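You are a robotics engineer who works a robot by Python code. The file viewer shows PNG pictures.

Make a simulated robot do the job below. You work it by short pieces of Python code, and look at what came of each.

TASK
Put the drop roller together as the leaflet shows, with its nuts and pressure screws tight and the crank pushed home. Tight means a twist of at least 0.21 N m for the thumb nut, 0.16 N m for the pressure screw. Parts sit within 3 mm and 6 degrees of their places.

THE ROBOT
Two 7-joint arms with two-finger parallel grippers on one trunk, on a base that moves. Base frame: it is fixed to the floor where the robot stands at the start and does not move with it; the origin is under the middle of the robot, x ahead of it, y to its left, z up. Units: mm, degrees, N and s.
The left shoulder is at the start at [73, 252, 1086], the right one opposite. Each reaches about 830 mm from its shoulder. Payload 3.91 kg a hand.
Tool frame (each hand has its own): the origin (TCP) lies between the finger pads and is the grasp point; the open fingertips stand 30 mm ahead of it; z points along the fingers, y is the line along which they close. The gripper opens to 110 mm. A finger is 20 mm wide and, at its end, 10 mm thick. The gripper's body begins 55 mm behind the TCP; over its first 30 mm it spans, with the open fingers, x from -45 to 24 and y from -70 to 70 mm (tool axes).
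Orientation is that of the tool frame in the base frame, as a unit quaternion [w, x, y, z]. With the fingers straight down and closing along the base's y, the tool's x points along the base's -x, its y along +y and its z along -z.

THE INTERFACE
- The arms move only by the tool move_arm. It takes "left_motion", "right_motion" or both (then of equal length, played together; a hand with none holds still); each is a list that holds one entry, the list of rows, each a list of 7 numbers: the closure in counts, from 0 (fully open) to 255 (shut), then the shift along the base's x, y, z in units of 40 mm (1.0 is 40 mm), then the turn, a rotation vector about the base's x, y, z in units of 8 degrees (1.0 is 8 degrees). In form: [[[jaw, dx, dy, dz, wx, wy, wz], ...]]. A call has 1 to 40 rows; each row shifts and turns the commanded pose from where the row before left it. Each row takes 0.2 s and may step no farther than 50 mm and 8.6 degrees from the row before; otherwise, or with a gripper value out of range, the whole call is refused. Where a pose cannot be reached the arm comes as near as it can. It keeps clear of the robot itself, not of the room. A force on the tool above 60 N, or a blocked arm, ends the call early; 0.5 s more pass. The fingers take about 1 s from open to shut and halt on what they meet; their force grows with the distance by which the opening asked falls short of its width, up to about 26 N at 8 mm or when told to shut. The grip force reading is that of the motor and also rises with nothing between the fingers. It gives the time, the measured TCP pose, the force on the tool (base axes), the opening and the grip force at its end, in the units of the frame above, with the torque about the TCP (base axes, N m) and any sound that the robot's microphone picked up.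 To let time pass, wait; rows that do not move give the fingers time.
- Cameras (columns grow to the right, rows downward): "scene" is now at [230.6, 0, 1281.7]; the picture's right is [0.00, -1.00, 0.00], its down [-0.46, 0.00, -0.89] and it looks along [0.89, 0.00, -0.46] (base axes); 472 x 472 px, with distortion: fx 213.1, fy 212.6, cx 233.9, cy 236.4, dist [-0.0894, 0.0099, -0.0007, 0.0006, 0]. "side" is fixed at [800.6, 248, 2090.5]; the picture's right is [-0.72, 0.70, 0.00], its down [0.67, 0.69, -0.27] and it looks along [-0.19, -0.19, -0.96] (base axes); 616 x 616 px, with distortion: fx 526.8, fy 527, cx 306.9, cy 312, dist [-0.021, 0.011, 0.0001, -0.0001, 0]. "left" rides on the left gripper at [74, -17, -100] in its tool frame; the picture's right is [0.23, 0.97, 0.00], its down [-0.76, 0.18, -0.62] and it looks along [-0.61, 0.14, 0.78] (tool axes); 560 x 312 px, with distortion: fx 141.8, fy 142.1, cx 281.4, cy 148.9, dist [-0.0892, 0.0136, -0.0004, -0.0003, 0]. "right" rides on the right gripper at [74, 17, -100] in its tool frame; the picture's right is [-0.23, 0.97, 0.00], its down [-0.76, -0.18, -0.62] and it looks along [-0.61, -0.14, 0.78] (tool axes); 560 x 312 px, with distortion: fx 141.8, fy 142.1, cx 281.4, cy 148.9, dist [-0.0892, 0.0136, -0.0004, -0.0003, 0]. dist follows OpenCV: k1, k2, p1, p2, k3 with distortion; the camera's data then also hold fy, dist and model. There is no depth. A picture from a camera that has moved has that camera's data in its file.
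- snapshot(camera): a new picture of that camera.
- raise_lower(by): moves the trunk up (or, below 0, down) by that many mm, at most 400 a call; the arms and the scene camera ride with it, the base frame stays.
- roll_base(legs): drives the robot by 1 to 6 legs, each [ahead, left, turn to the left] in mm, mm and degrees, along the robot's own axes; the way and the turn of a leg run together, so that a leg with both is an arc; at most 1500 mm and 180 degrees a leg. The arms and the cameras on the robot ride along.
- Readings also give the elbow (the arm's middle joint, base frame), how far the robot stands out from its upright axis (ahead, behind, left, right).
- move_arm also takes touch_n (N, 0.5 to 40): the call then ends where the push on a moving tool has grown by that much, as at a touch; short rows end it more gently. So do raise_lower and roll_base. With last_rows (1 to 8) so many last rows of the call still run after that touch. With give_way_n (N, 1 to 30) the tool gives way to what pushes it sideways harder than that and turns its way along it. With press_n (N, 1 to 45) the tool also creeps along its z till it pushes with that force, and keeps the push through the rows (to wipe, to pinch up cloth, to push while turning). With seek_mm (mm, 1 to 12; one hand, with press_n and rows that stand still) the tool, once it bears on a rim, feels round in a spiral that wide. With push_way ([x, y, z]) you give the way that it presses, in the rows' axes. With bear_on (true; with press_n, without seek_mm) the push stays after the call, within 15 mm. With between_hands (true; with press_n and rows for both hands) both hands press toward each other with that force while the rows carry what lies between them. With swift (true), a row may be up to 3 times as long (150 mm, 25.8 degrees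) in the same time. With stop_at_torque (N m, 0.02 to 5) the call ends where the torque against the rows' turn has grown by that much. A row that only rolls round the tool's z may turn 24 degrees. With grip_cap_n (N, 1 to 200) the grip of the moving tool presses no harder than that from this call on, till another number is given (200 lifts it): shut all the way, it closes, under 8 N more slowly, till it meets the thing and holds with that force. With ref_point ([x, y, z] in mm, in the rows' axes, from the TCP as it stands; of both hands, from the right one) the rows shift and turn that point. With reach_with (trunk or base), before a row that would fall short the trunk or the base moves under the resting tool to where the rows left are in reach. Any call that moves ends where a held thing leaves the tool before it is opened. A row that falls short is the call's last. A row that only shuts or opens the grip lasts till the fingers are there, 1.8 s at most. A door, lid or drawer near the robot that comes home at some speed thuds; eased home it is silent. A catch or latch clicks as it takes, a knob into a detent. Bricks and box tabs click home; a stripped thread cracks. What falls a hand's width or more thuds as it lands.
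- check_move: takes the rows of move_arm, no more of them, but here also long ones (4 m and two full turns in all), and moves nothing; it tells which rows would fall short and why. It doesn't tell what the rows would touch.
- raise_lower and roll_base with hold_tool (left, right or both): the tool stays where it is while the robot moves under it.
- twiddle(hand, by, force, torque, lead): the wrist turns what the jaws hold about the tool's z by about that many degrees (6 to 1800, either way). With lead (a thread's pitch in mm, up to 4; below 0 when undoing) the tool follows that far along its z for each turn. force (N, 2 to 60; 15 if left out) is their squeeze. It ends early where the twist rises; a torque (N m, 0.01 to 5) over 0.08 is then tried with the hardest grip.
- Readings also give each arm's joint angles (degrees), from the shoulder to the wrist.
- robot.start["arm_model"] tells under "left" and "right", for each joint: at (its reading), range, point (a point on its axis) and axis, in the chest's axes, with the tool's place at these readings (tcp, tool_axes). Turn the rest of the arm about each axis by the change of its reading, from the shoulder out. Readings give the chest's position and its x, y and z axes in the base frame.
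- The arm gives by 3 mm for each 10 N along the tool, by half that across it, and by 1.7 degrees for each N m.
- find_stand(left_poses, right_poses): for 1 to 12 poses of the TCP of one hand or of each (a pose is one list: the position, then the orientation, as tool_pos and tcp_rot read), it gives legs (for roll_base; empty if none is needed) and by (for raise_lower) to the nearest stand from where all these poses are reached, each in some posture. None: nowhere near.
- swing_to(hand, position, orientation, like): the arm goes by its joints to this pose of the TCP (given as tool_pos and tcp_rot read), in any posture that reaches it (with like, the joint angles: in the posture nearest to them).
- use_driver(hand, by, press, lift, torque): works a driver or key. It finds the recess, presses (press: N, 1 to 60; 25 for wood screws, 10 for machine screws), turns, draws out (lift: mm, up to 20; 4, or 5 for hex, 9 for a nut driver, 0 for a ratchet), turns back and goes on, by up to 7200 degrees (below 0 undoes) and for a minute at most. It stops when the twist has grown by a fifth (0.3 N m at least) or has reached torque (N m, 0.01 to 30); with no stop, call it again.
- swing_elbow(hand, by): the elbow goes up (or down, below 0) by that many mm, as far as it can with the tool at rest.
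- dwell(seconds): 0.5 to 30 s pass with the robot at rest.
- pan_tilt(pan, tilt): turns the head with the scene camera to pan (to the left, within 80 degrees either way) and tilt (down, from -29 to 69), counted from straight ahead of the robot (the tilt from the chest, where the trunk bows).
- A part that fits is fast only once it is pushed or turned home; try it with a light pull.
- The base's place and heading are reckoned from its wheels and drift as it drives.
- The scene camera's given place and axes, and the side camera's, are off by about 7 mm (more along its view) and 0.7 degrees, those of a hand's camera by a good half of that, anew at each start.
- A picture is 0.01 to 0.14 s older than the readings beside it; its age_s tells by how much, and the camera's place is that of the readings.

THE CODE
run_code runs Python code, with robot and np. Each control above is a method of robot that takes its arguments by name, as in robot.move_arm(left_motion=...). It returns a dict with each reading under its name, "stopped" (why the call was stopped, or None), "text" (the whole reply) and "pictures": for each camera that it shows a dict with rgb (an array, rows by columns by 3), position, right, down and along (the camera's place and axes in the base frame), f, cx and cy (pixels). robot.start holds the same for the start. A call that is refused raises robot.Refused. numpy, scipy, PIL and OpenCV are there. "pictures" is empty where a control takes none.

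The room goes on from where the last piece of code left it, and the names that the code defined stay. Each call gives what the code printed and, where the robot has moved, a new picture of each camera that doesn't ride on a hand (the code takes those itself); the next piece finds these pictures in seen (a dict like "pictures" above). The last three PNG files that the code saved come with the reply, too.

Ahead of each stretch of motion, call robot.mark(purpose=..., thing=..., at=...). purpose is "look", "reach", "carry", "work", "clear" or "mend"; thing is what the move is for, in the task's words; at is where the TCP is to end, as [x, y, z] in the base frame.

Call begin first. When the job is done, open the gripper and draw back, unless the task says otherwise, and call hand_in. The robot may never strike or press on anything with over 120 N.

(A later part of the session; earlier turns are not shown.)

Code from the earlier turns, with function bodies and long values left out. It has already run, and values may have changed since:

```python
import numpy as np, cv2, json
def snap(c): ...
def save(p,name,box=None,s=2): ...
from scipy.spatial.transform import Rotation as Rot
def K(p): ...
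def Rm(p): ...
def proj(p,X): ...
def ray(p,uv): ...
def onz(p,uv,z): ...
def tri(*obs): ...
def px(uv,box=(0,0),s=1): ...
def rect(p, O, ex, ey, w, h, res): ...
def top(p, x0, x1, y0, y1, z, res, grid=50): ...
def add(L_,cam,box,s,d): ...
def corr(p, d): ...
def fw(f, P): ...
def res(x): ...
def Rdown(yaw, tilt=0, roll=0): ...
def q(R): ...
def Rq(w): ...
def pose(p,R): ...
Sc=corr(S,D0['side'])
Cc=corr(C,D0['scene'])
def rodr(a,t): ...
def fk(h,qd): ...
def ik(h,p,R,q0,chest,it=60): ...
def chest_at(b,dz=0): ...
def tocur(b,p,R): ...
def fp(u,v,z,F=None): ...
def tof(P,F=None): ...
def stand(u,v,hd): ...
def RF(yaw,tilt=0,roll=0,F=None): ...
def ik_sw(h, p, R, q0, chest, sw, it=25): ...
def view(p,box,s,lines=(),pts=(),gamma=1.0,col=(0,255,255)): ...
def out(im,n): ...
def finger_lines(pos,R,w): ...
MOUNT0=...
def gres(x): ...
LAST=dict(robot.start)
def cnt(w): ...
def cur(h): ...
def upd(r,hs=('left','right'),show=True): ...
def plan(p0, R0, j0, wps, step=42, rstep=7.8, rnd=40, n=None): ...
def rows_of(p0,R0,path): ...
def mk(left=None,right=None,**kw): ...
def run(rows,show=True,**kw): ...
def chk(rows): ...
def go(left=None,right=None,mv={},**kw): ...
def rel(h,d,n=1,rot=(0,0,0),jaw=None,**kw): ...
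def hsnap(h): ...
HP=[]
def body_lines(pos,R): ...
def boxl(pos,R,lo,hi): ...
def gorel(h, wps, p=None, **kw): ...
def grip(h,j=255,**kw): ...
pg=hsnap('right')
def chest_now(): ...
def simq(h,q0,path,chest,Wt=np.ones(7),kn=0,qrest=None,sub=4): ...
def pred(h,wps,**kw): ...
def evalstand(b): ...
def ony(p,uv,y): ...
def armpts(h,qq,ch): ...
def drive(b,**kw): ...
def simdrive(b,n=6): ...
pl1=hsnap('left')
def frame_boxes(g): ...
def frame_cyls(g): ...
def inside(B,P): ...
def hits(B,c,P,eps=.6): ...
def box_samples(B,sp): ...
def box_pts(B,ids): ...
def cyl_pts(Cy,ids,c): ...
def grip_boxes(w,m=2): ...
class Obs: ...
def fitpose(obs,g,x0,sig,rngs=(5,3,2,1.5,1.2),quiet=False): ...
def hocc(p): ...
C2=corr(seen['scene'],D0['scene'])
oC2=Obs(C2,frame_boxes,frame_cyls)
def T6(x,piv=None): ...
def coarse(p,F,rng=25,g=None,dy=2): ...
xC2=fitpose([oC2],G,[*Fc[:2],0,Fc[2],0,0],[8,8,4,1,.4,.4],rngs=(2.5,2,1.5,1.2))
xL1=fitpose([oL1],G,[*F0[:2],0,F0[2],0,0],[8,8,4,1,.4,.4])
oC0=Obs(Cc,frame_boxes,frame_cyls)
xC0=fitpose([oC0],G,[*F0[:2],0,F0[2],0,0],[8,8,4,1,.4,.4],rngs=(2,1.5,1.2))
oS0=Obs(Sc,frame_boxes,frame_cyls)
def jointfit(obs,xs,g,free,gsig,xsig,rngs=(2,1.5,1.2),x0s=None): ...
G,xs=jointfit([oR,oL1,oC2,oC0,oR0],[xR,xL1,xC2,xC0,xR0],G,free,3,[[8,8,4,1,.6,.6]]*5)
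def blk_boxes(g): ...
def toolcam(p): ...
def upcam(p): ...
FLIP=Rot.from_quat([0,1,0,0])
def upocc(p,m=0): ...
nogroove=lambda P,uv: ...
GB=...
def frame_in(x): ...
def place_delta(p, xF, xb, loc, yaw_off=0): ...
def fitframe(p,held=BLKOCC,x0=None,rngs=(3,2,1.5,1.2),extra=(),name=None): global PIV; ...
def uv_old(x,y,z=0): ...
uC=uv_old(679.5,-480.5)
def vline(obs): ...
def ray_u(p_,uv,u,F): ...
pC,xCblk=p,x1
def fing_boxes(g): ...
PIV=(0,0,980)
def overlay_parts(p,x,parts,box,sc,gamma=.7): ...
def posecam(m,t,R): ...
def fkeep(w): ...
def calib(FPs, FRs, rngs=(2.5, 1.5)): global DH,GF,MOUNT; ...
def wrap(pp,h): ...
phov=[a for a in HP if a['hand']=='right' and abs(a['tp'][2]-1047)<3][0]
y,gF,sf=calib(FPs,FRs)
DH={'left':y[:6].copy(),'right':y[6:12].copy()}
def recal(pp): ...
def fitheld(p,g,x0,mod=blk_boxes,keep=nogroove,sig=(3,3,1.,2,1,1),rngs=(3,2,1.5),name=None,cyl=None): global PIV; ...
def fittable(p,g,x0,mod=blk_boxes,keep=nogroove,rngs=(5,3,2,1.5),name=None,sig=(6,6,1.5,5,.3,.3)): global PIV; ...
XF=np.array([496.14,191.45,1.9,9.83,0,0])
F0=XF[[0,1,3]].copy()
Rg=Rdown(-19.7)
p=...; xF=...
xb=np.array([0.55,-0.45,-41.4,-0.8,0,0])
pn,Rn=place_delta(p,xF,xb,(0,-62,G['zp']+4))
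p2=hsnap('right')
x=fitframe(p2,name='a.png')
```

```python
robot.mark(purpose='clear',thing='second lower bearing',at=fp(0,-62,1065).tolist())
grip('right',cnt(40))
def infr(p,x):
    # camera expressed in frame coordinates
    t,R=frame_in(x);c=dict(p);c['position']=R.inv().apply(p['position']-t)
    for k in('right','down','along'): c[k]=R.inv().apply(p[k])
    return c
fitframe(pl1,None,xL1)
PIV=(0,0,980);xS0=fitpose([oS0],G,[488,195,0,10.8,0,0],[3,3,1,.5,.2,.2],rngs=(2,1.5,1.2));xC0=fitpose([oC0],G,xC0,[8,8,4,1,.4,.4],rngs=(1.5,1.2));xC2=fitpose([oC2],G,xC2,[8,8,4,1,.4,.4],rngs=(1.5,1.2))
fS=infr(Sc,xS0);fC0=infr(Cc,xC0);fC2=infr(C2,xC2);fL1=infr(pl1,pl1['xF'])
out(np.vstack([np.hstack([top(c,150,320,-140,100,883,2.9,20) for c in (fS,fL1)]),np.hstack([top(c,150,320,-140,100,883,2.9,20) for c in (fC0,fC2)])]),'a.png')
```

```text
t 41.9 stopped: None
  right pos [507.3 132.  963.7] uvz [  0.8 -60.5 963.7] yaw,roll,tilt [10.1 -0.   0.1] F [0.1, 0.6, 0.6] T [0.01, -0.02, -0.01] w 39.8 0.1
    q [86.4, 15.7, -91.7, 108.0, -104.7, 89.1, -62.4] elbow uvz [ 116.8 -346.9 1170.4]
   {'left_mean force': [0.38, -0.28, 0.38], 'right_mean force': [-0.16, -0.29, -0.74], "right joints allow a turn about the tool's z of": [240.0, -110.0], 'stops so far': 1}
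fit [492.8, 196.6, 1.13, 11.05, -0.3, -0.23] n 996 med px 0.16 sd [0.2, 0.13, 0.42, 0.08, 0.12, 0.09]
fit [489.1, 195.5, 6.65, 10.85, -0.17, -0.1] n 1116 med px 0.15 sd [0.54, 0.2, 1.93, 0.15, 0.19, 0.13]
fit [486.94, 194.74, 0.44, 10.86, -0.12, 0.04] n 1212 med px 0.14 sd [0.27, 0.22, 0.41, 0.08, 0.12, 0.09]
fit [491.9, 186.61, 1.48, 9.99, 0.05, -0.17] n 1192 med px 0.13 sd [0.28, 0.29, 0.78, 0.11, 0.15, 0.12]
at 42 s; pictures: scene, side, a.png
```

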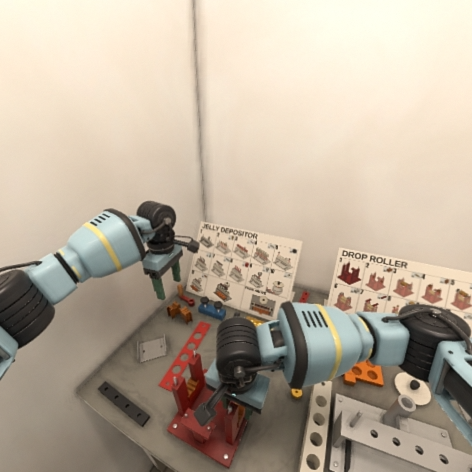

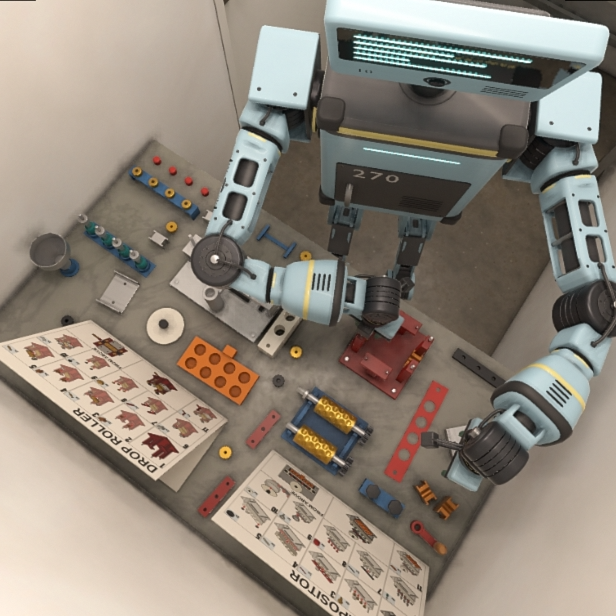

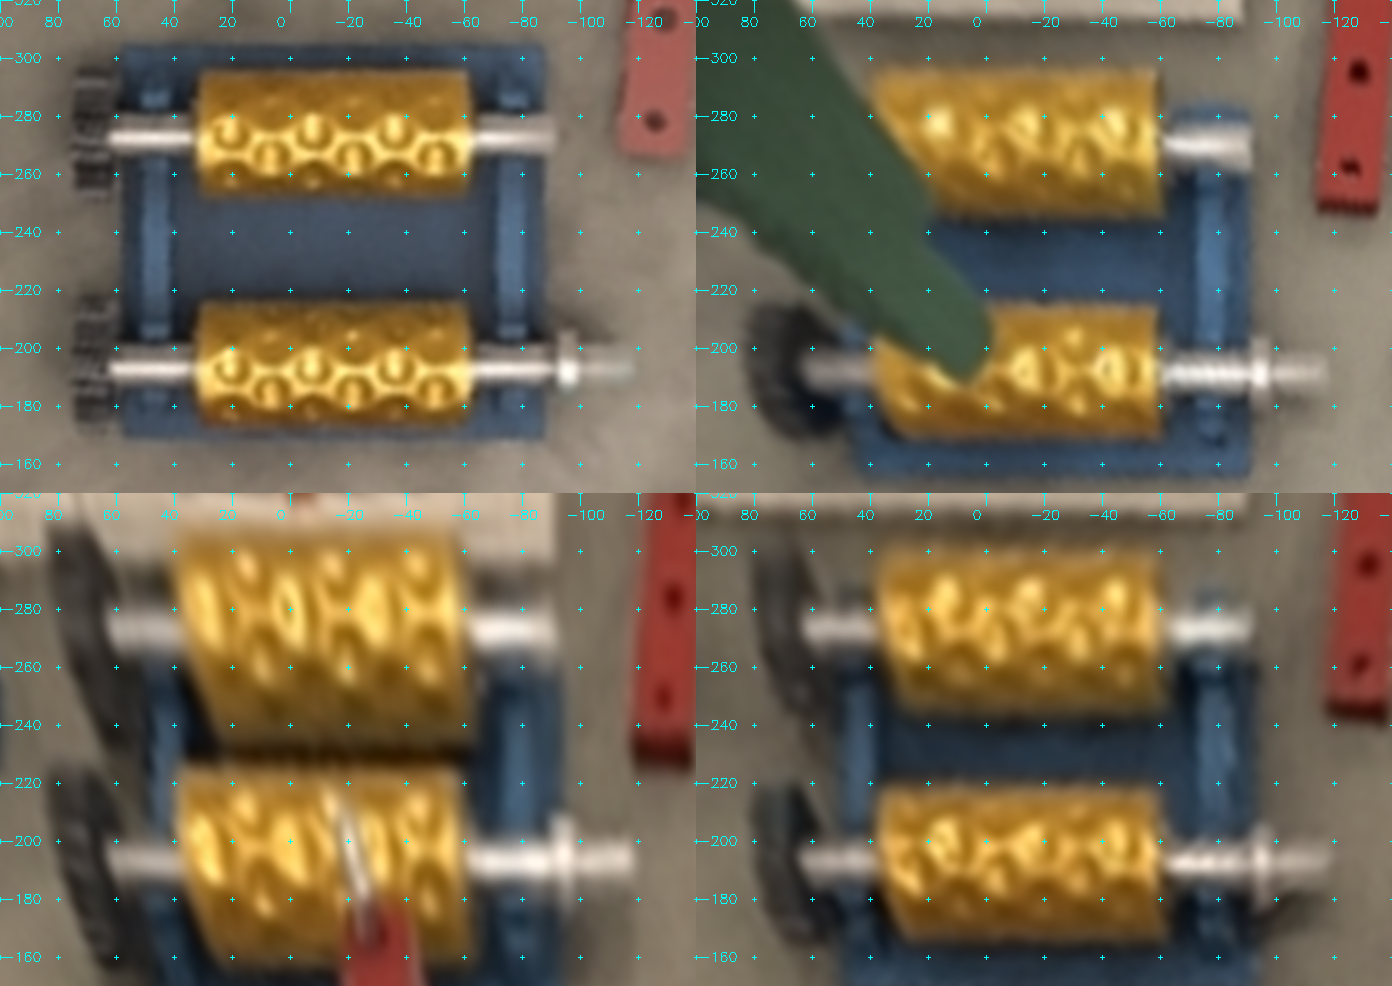

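```python
W=[(fp(0,-62,1062),),(fp(90,-45,1068),RF(-45),cnt(56)),(fp(193.5,-9.5,1000),RF(-90)),(fp(193.5,-9.5,960),)]
pred('right',W);print(chk(mk(right=W+[(fp(193.5,-9.5,903),)])))
robot.mark(purpose='reach',thing='lower roller',at=fp(193.5,-9.5,906).tolist())
r=go(right=W,rnd=20)
p=hsnap('right');save(p,'a.png',s=2.5)
fR=infr(p,XF)
out(top(fR,150,320,-140,100,883,5,20),'b.png');print(tof(p['tp']))
```

```text
right elbow v range -350.0 -304.0 z min 1176.0 end [ 104.4 -303.8 1176.1] q end [  87.4    8.2  -85.3   61.8 -102.7   86.4  -11.4] margin [ 75.  31.  57.  34.  61.  18. 110.]
every row is in reach
t 45.7 stopped: None
  right pos [685.5 215.4 959.5] uvz [190.7  -8.7 959.5] yaw,roll,tilt [-80.   -0.2   0.1] F [-0.9, -0.5, 0.7] T [-0.01, -0.02, 0.01] w 56.7 0.1
    q [87.4, 8.5, -85.1, 62.8, -102.7, 86.8, -10.8] elbow uvz [ 105.  -306.1 1174.6]
   {"right joints allow a turn about the tool's z of": [200.0, -160.0], 'stops so far': 1}
[191.8 -11.2 961.1]
at 46 s; pictures: scene, side, a.png, b.png
```

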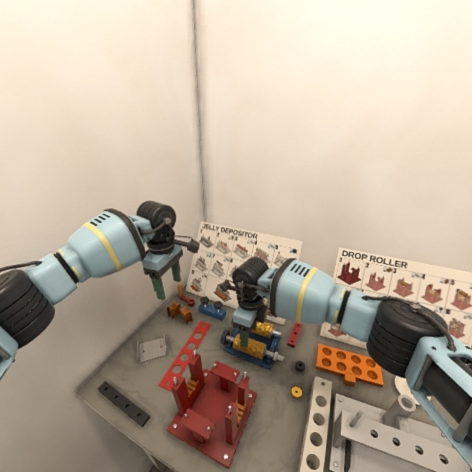

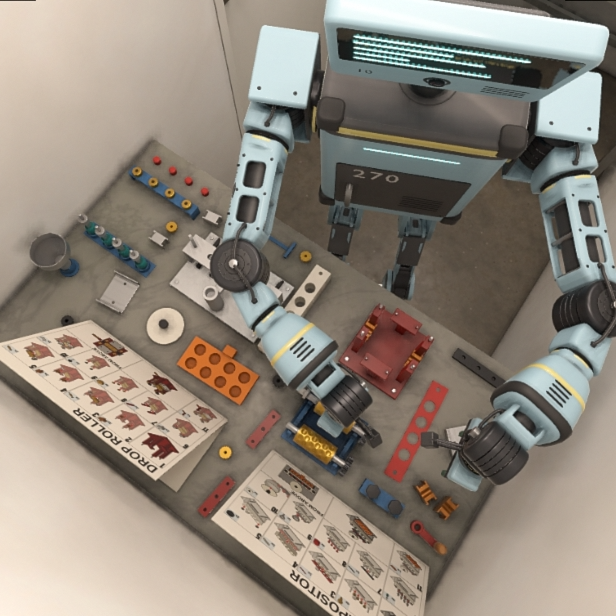

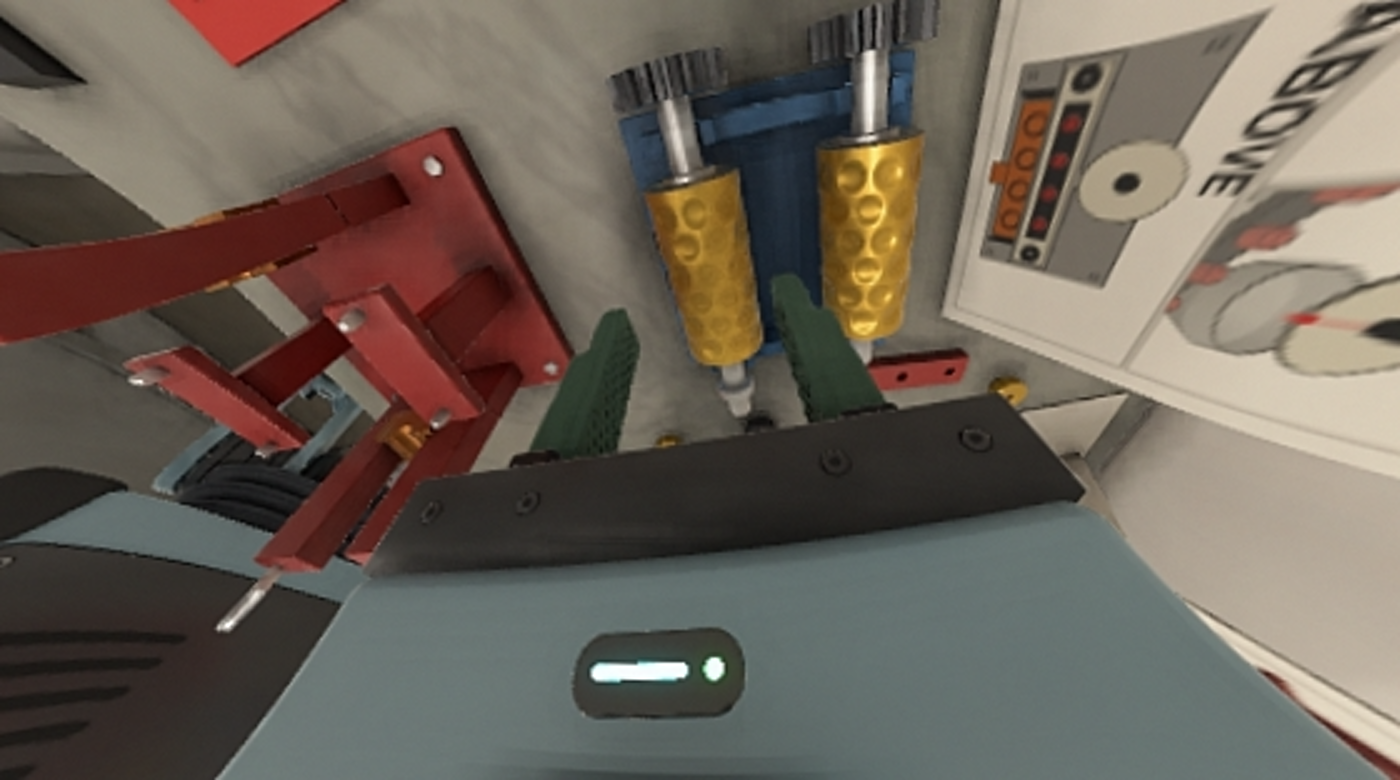

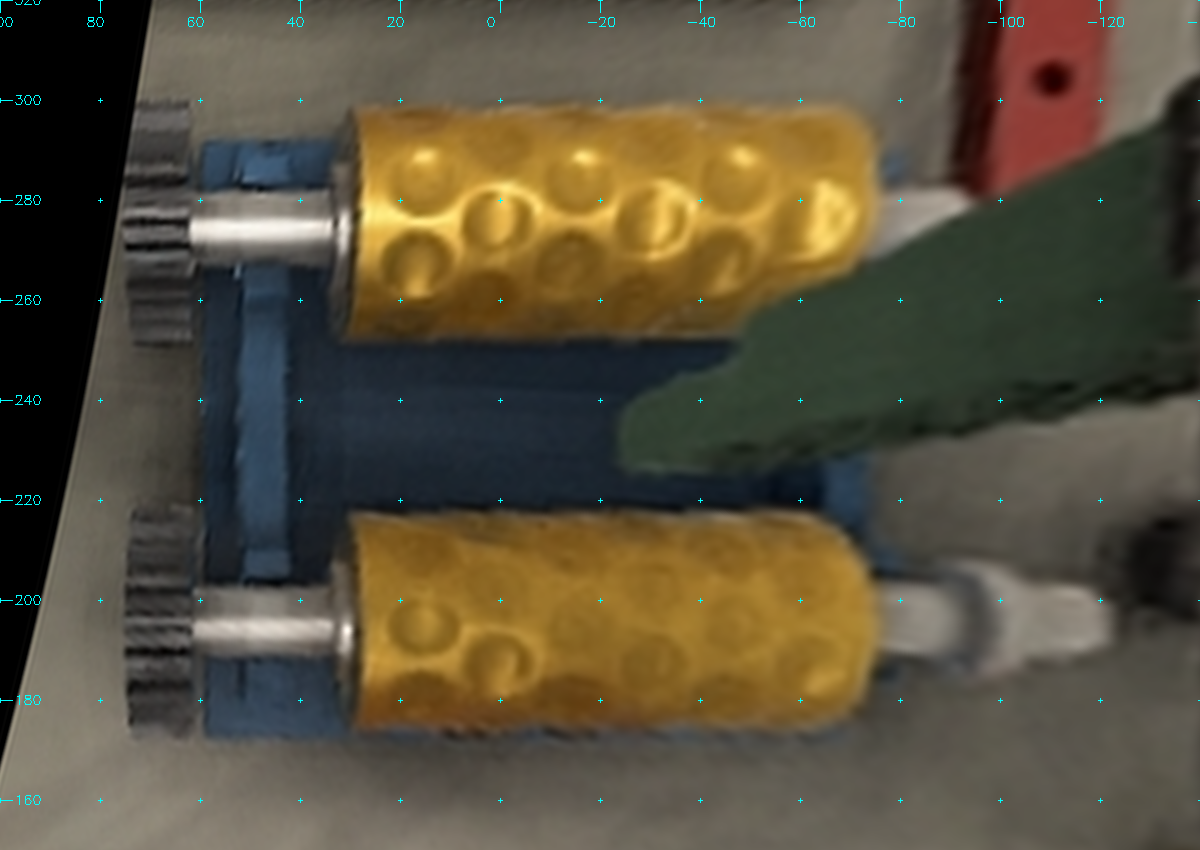

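```python
g0=fp(196,-10.3,907)
robot.mark(purpose='reach',thing='lower roller',at=g0.tolist())
gorel('right',[(fp(196,-10.3,940),RF(-90)),(g0,)],p,step=22,rnd=10)
grip('right')
pg=hsnap('right')
out(top(infr(pg,XF),150,240,-140,100,883,5,20),'a.png');print(tof(pg['tp']))
```

```text
t 46.9 stopped: None
  right pos [688.9 216.5 904.9] uvz [194.2  -8.2 904.9] yaw,roll,tilt [-80.    0.3  -0.1] F [0.1, 0.2, 0.3] T [0.03, 0.0, -0.01] w 56.7 0.1
    q [83.2, 6.4, -87.3, 57.0, -105.2, 81.2, -13.6] elbow uvz [  94.9 -296.4 1152. ]
   {"right joints allow a turn about the tool's z of": [190.0, -160.0], 'stops so far': 1}
t 48.0 stopped: None
  right pos [689.  217.  904.7] uvz [194.4  -7.8 904.7] yaw,roll,tilt [-80.    0.1  -0.1] F [0.2, 2.8, 0.0] T [-0.07, -0.02, -0.02] w 43.2 25.9
    q [83.2, 6.3, -87.2, 56.7, -105.1, 81.2, -13.8] elbow uvz [  94.9 -296.4 1152. ]
   {'left_mean force': [0.16, 0.09, -0.45], 'right_mean force': [-0.73, 1.17, -0.27], "right joints allow a turn about the tool's z of": [190.0, -160.0], 'stops so far': 1}
[194.7 -10.  906.2]
at 48 s; pictures: scene, side, a.png
```

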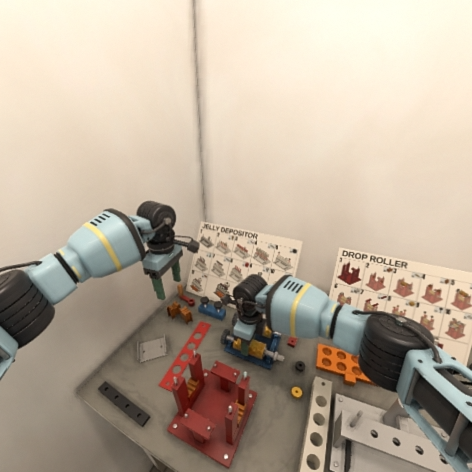

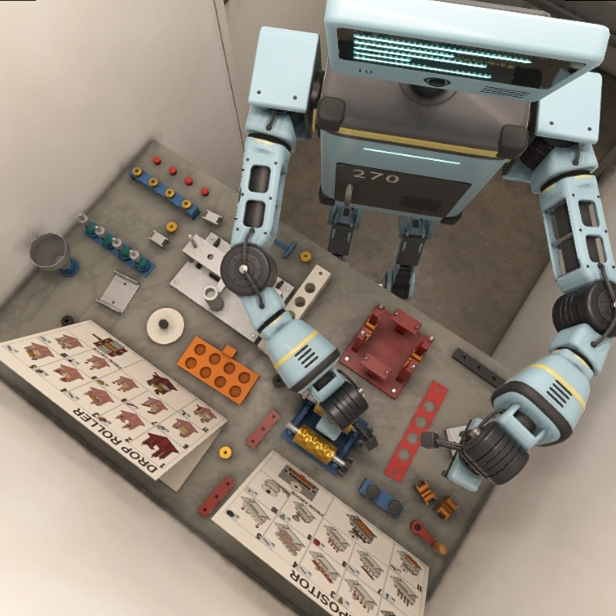

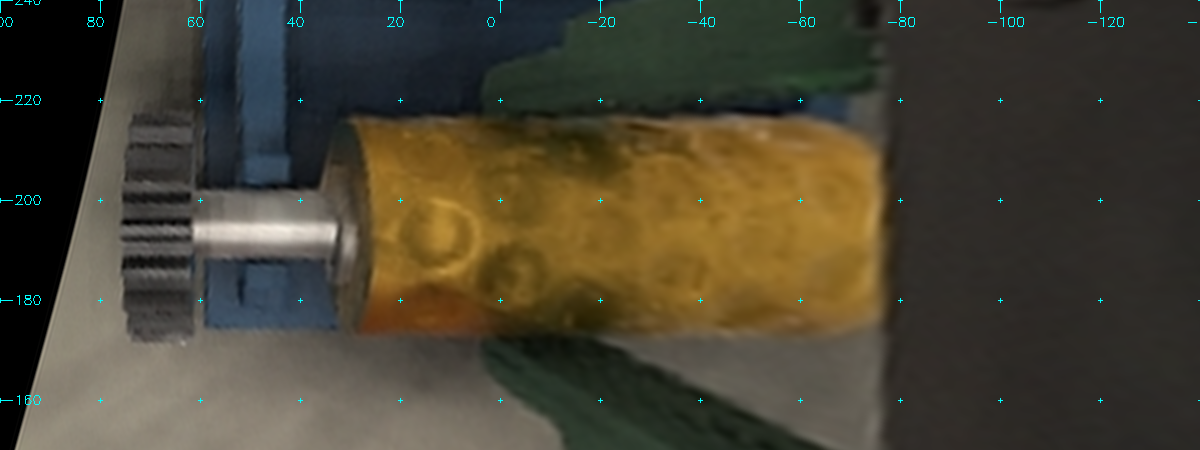

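```python
robot.mark(purpose='carry',thing='lower roller',at=fp(0,5.2,947).tolist())
W=[(fp(194.7,-10,975),),(fp(130,0,1085),),(fp(0,5.2,1085),),(fp(0,5.2,1042),)]
r=gorel('right',W,pg,step=32,rnd=25)
ROLOCC=np.array([((-120,-24,-2),(90,24,46))],float)
p=hsnap('right');xF=fitframe(p,ROLOCC,name='a.png');save(p,'c.png',s=2.5)
def rolview(p,zax,res=6):
    c=toolcam(p);im=rect(c,[100,30,zax],[-1,0,0],[0,-1,0],180,60,res).copy()
    for x in range(-80,101,10):
        for y in(-20,0,20): cv2.drawMarker(im,(int((100-x)*res),int((30-y)*res)),(0,255,255),cv2.MARKER_CROSS,7,1)
        cv2.putText(im,str(x),(int((100-x)*res)-10,12),0,.4,(0,255,255),1)
    return im
out(np.vstack([rolview(pg,21.3),rolview(p,21.3)]),'b.png')
tF,RFm=frame_in(xF);print(RFm.inv().apply(p['tp']-tF),(RFm.inv()*p['tR']*FLIP).as_euler('ZYX',degrees=True))
```

```text
t 51.3 stopped: None
  right pos [ 495.6  197.8 1041.8] uvz [   0.6    6.3 1041.8] yaw,roll,tilt [-80.2   0.   -0. ] F [-0.2, 0.5, -13.2] T [0.01, 0.02, -0.01] w 43.2 25.8
    q [92.1, 4.8, -83.7, 95.4, -98.0, 96.3, 24.8] elbow uvz [ 100.2 -281.3 1203.1]
   {"right joints allow a turn about the tool's z of": [150.0, -190.0], 'stops so far': 1}
fit [497.04, 190.89, 2.06, 10.05, 0.29, -0.16] n 239 med px 0.17 sd [0.24, 0.13, 0.48, 0.15, 0.19, 0.13]
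[  -0.1    6.3 1040. ] [-90.1   0.2   0.3]
at 51 s; pictures: scene, side, a.png, c.png, b.png
```

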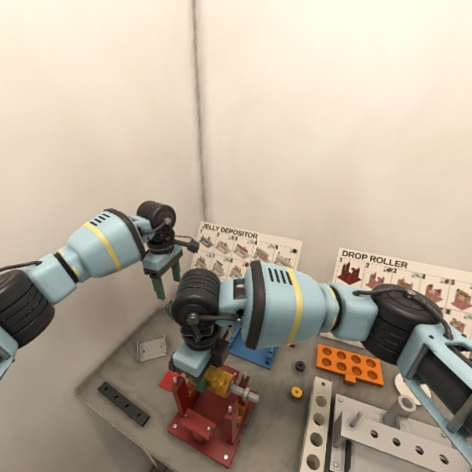

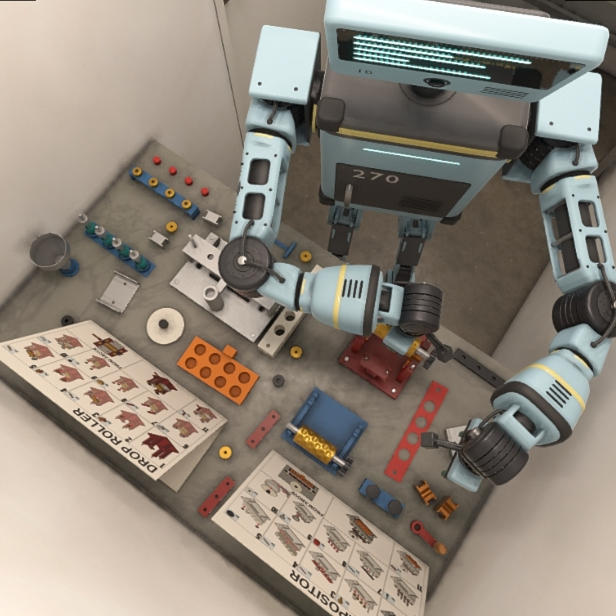

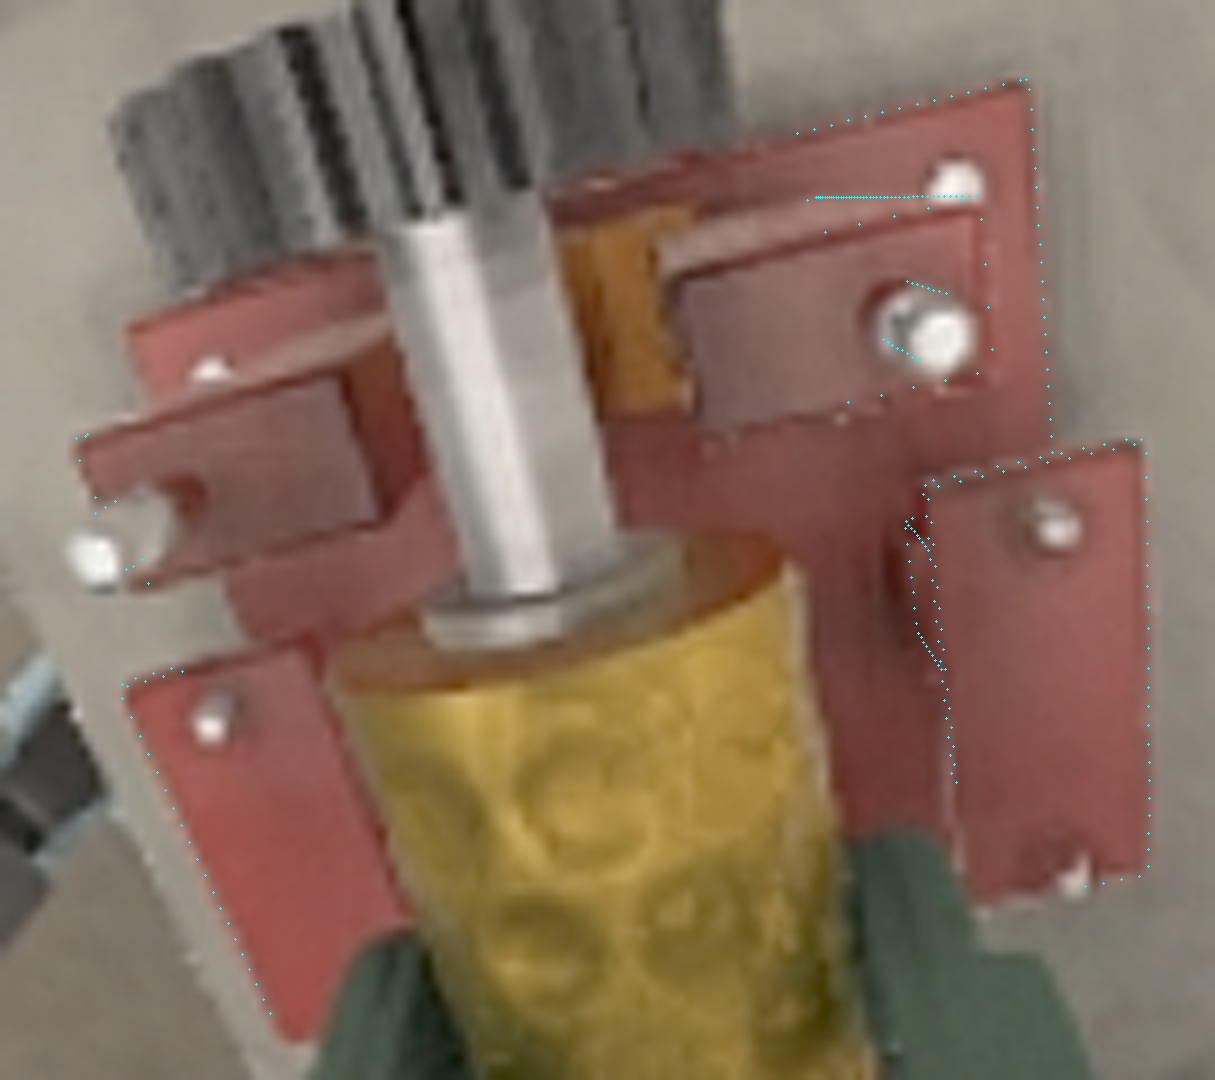

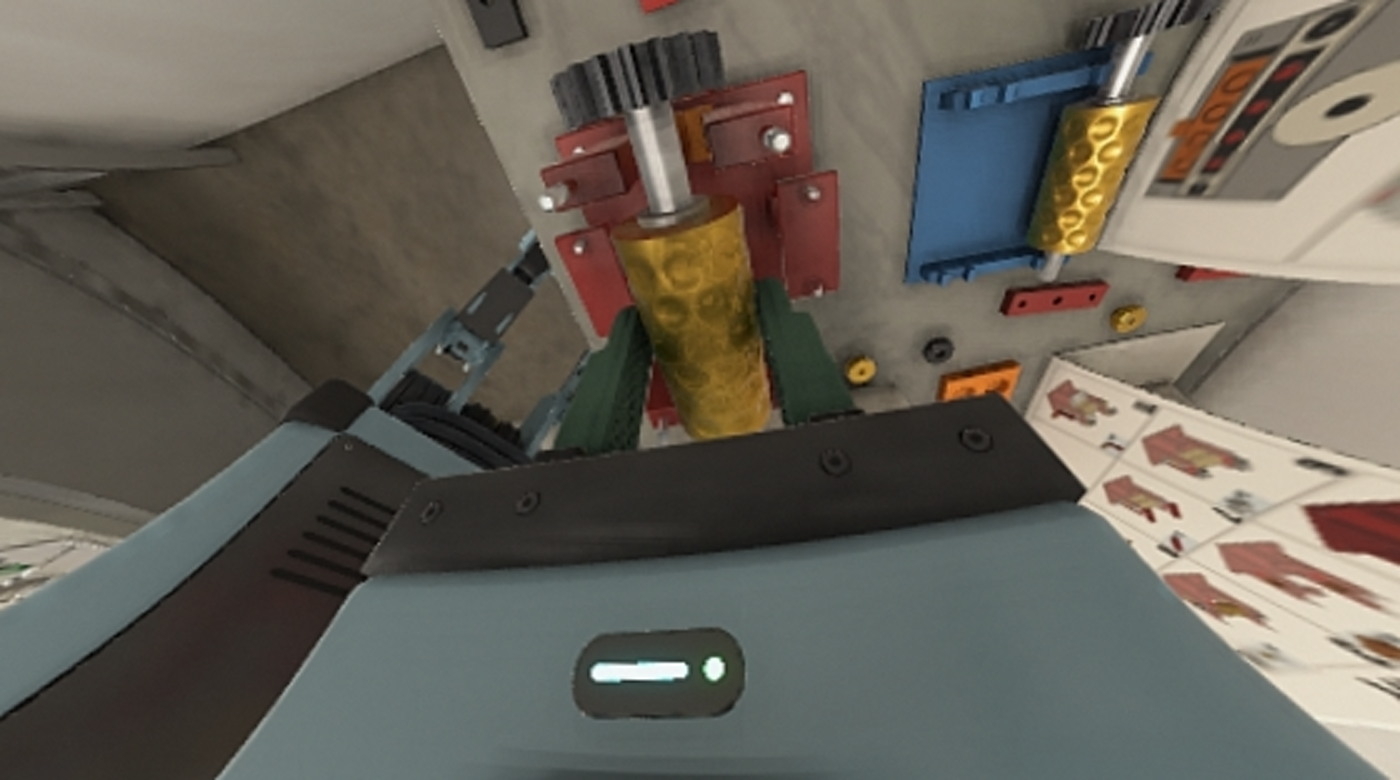

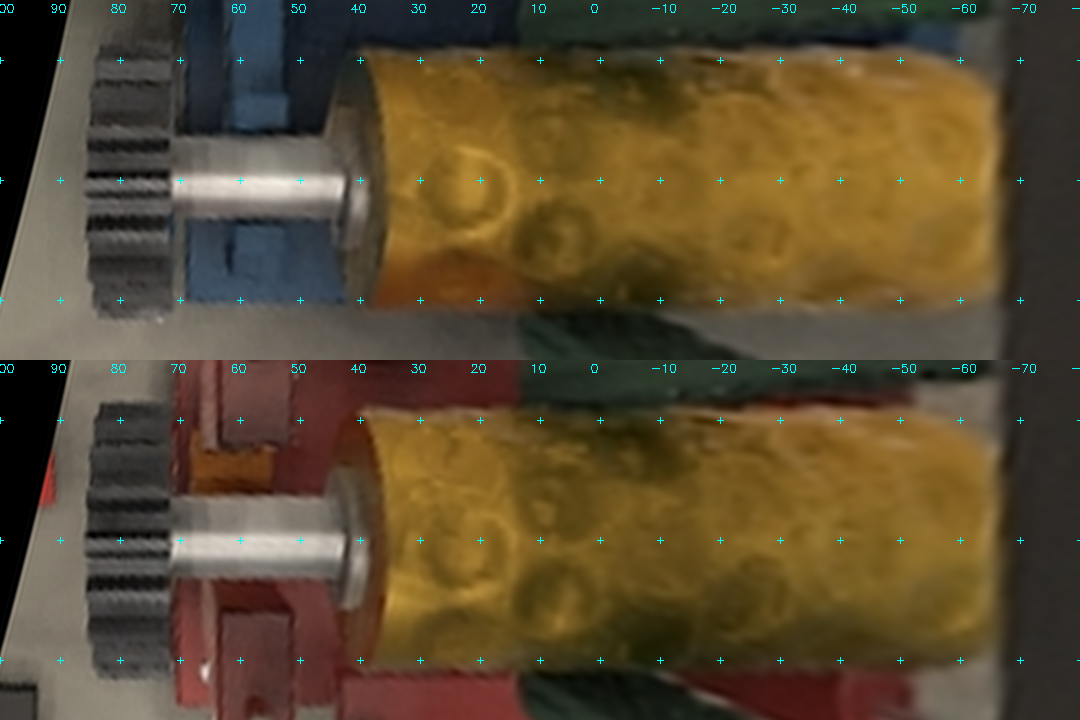

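```python
def fitpart(p,g,x0,mod=blk_boxes,keep=nogroove,sig=(1.5,1.5,1,2,1,1),rngs=(2,1.5,1.2),name=None,occ=(),held=None,sp=1.5):
    global PIV;PIV=(0,0,0)
    c=infr(p,p['xF']);t,R=frame_in(p['xF']);oc=[(np.zeros(3),Rot.identity(),frame_boxes(G))]+list(occ)
    if 'tp' in p:
        oc.append((R.inv().apply(p['tp']-t),R.inv()*p['tR'],np.vstack([grip_boxes(p['w'])]+([held] if held is not None else []))))
    o=Obs(c,mod,None,oc,sp,keep);x=fitpose([o],g,x0,sig,rngs=rngs);im=o.draw(g,*T6(x),sc=12)
    if name: out(im,name)
    return x
fitpart(p2,GB,[0,62,903.5,0,0,0],name='a.png')
pre1=HP[-3];fitframe(pre1,None,name='c.png');fitpart(pre1,GB,[0,-62,903.5,0,0,0],name='b.png')
```

```text
fit [-0.95, 61.2, 905.76, 0.52, 0.09, 0.03] n 101 med px 0.14 sd [0.97, 1.27, 1.49, 0.74, 0.86, 0.77]
fit [497.08, 190.77, 1.37, 9.92, -0.07, -0.19] n 765 med px 0.23 sd [0.18, 0.11, 0.17, 0.07, 0.08, 0.08]
fit [-0.23, -61.41, 905.55, -0.23, -0.08, 0.1] n 65 med px 0.12 sd [1.65, 1.0, 1.06, 1.04, 0.83, 0.97]
at 51 s; pictures: a.png, c.png, b.png
```

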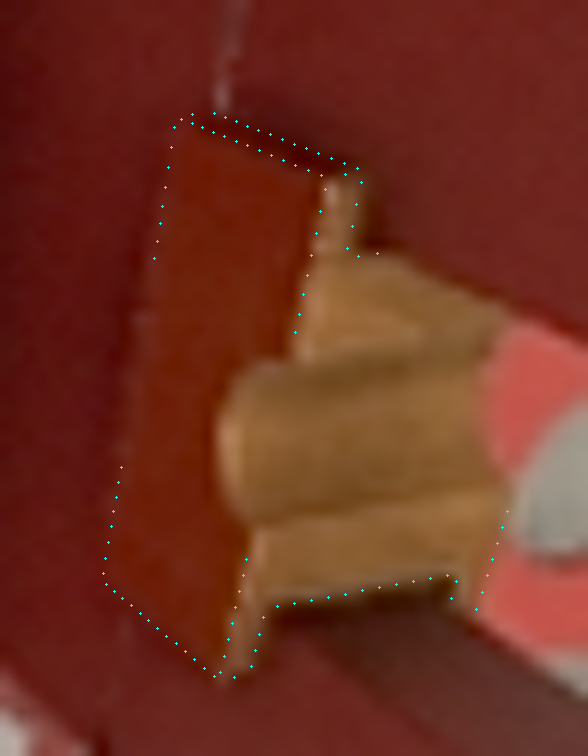

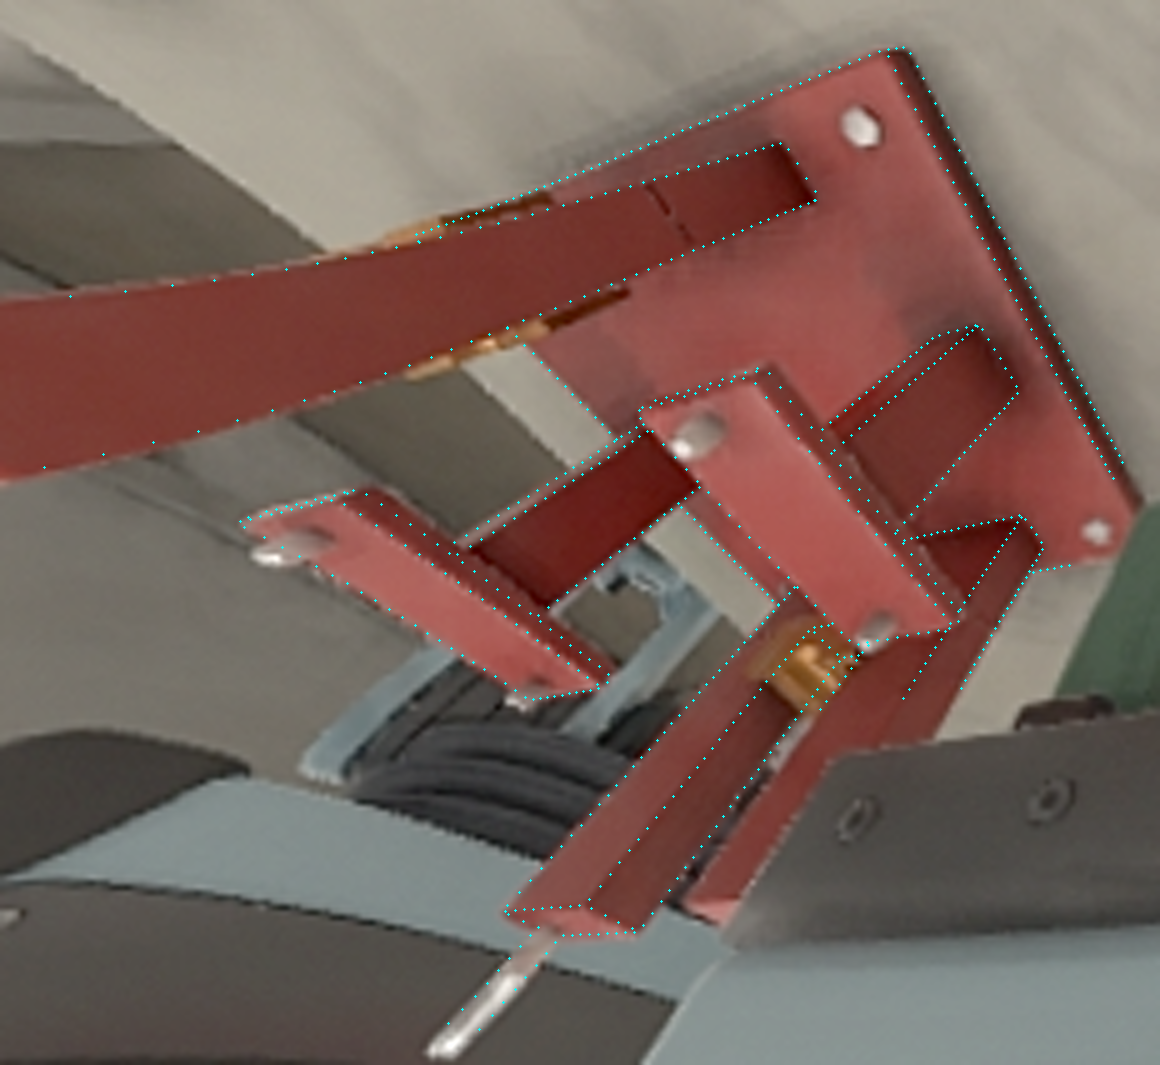

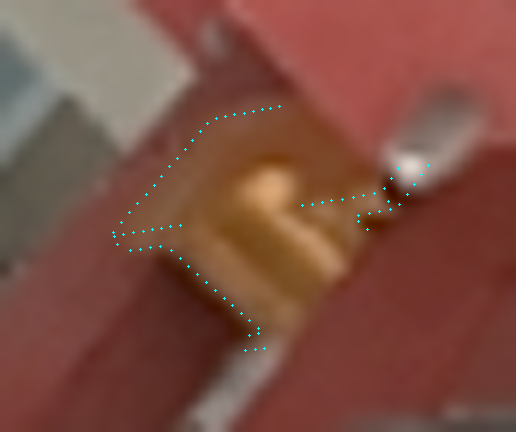

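```python
def tool_in_frame(p):
    tF,RFm=frame_in(p['xF']);return RFm.inv().apply(p['tp']-tF),(RFm.inv()*p['tR']*FLIP).as_euler('ZYX',degrees=True)
def fvec(d): return Rot.from_euler('z',F0[2],degrees=True).apply(d)
G['zsill']=905.5
p0_,R0_=p['tp'],p['tR']
r=gorel('right',[(p0_+fvec([-0.2,-1.4,-10]),),(p0_+fvec([-0.2,-1.4,-96]),)],p,step=5,rnd=2,mv=dict(touch_n=9))
p2=hsnap('right');xF=fitframe(p2,ROLOCC,name='a.png');print(tool_in_frame(p2));out(rolview(p2,21.3),'b.png')
```

```text
t 56.1 stopped: stopped in row 21 (right hand): the force on the tool changed by as much as was asked; the commanded pose now lies on the row's line, as far along as the tool got
  right pos [495.7 196.3 952.3] uvz [  0.4   4.9 952.3] yaw,roll,tilt [-80.    0.1  -0.1] F [0.2, 0.4, -11.1] T [0.03, 0.01, -0.01] w 43.2 26.3
    q [84.8, 5.1, -90.5, 92.7, -105.9, 88.8, 22.9] elbow uvz [  95.8 -289.2 1155.7]
   {"right joints allow a turn about the tool's z of": [160.0, -190.0], 'stops so far': 1, 'stopped in row 21 (right hand)': "the force on the tool changed by as much as was asked; the commanded pose now lies on the row's line, as far along as the tool got"}
fit [496.15, 190.74, 1.68, 9.93, -0.11, -0.15] n 386 med px 0.24 sd [0.09, 0.04, 0.21, 0.06, 0.08, 0.06]
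(array([  0.8,   4.6, 951.3]), array([-90.1,   0.3,  -0. ]))
at 56 s; pictures: scene, side, a.png, b.png
```

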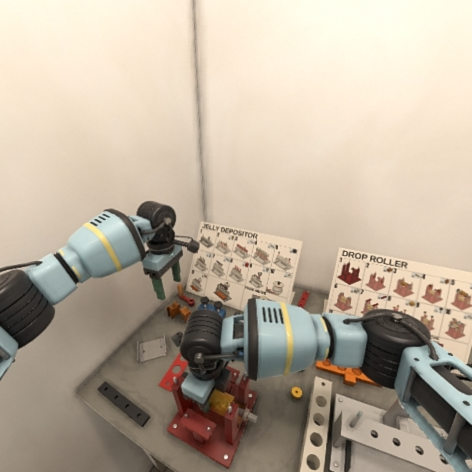

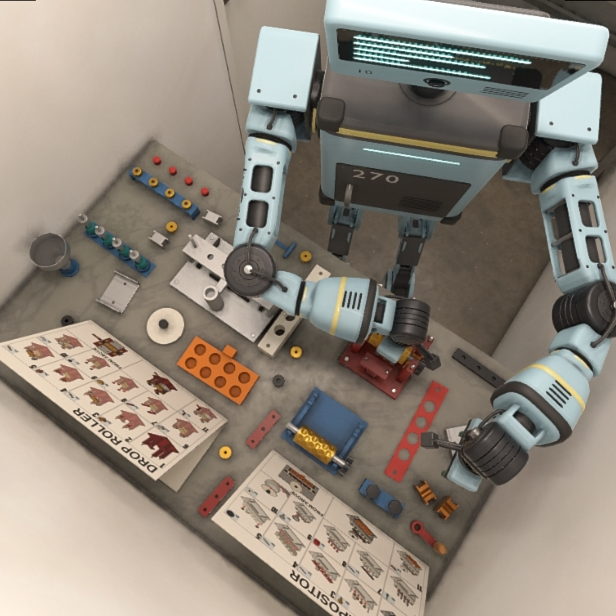

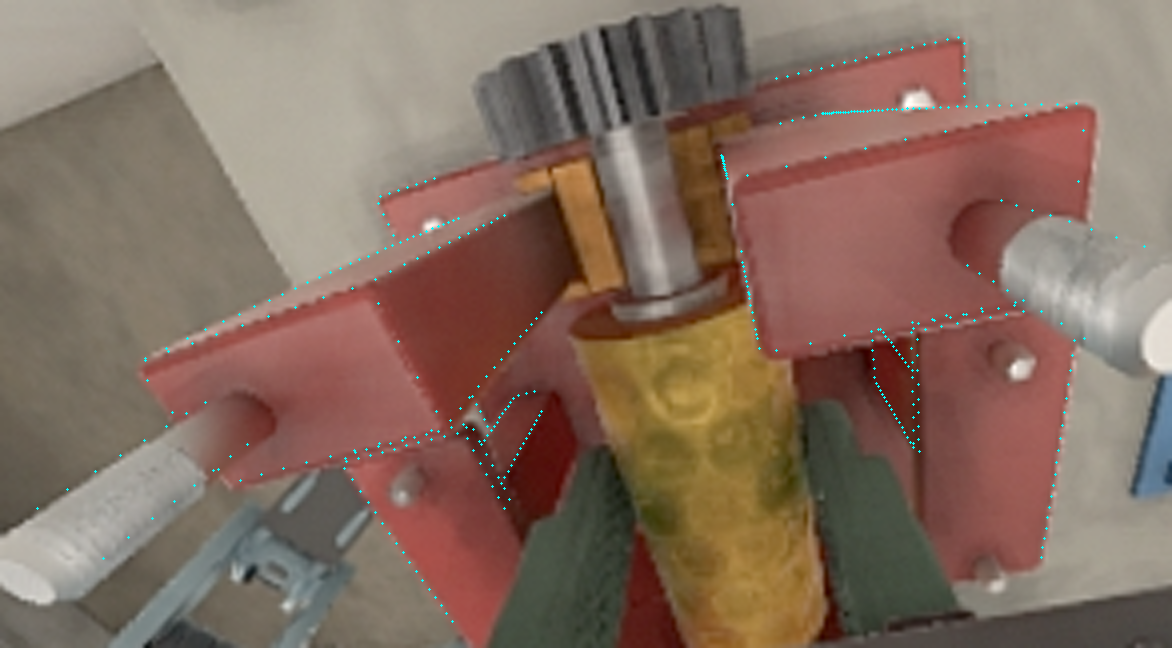

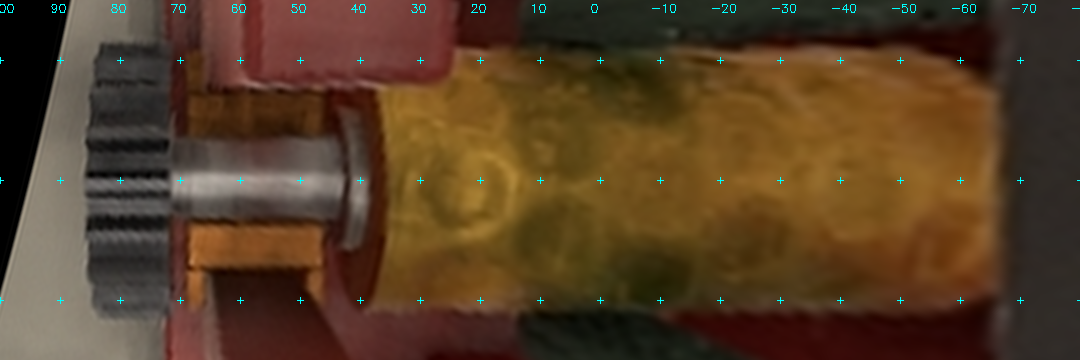

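```python
r=rel('right',fvec([-1.0,0,-5.5]),n=4,touch_n=16)
p2=hsnap('right');xF=fitframe(p2,ROLOCC,name='a.png');print(tool_in_frame(p2));out(rolview(p2,21.3),'b.png')
```

```text
t 57.1 stopped: None
  right pos [495.6 196.3 952.3] uvz [  0.3   4.9 952.3] yaw,roll,tilt [-80.    0.3  -0.2] F [1.9, 1.1, 3.0] T [-0.17, -0.15, 0.09] w 43.2 25.9
    q [84.7, 5.0, -90.6, 92.7, -106.1, 88.9, 23.0] elbow uvz [  92.4 -288.3 1157.3]
   {"right joints allow a turn about the tool's z of": [160.0, -190.0], 'stops so far': 1}
fit [495.8, 191.83, 1.79, 9.87, -0.21, 0.18] n 331 med px 0.28 sd [0.09, 0.07, 0.17, 0.08, 0.08, 0.07]
(array([  0.6,   5.1, 951. ]), array([-90. ,  -0.1,   0.2]))
at 57 s; pictures: scene, side, a.png, b.png
```

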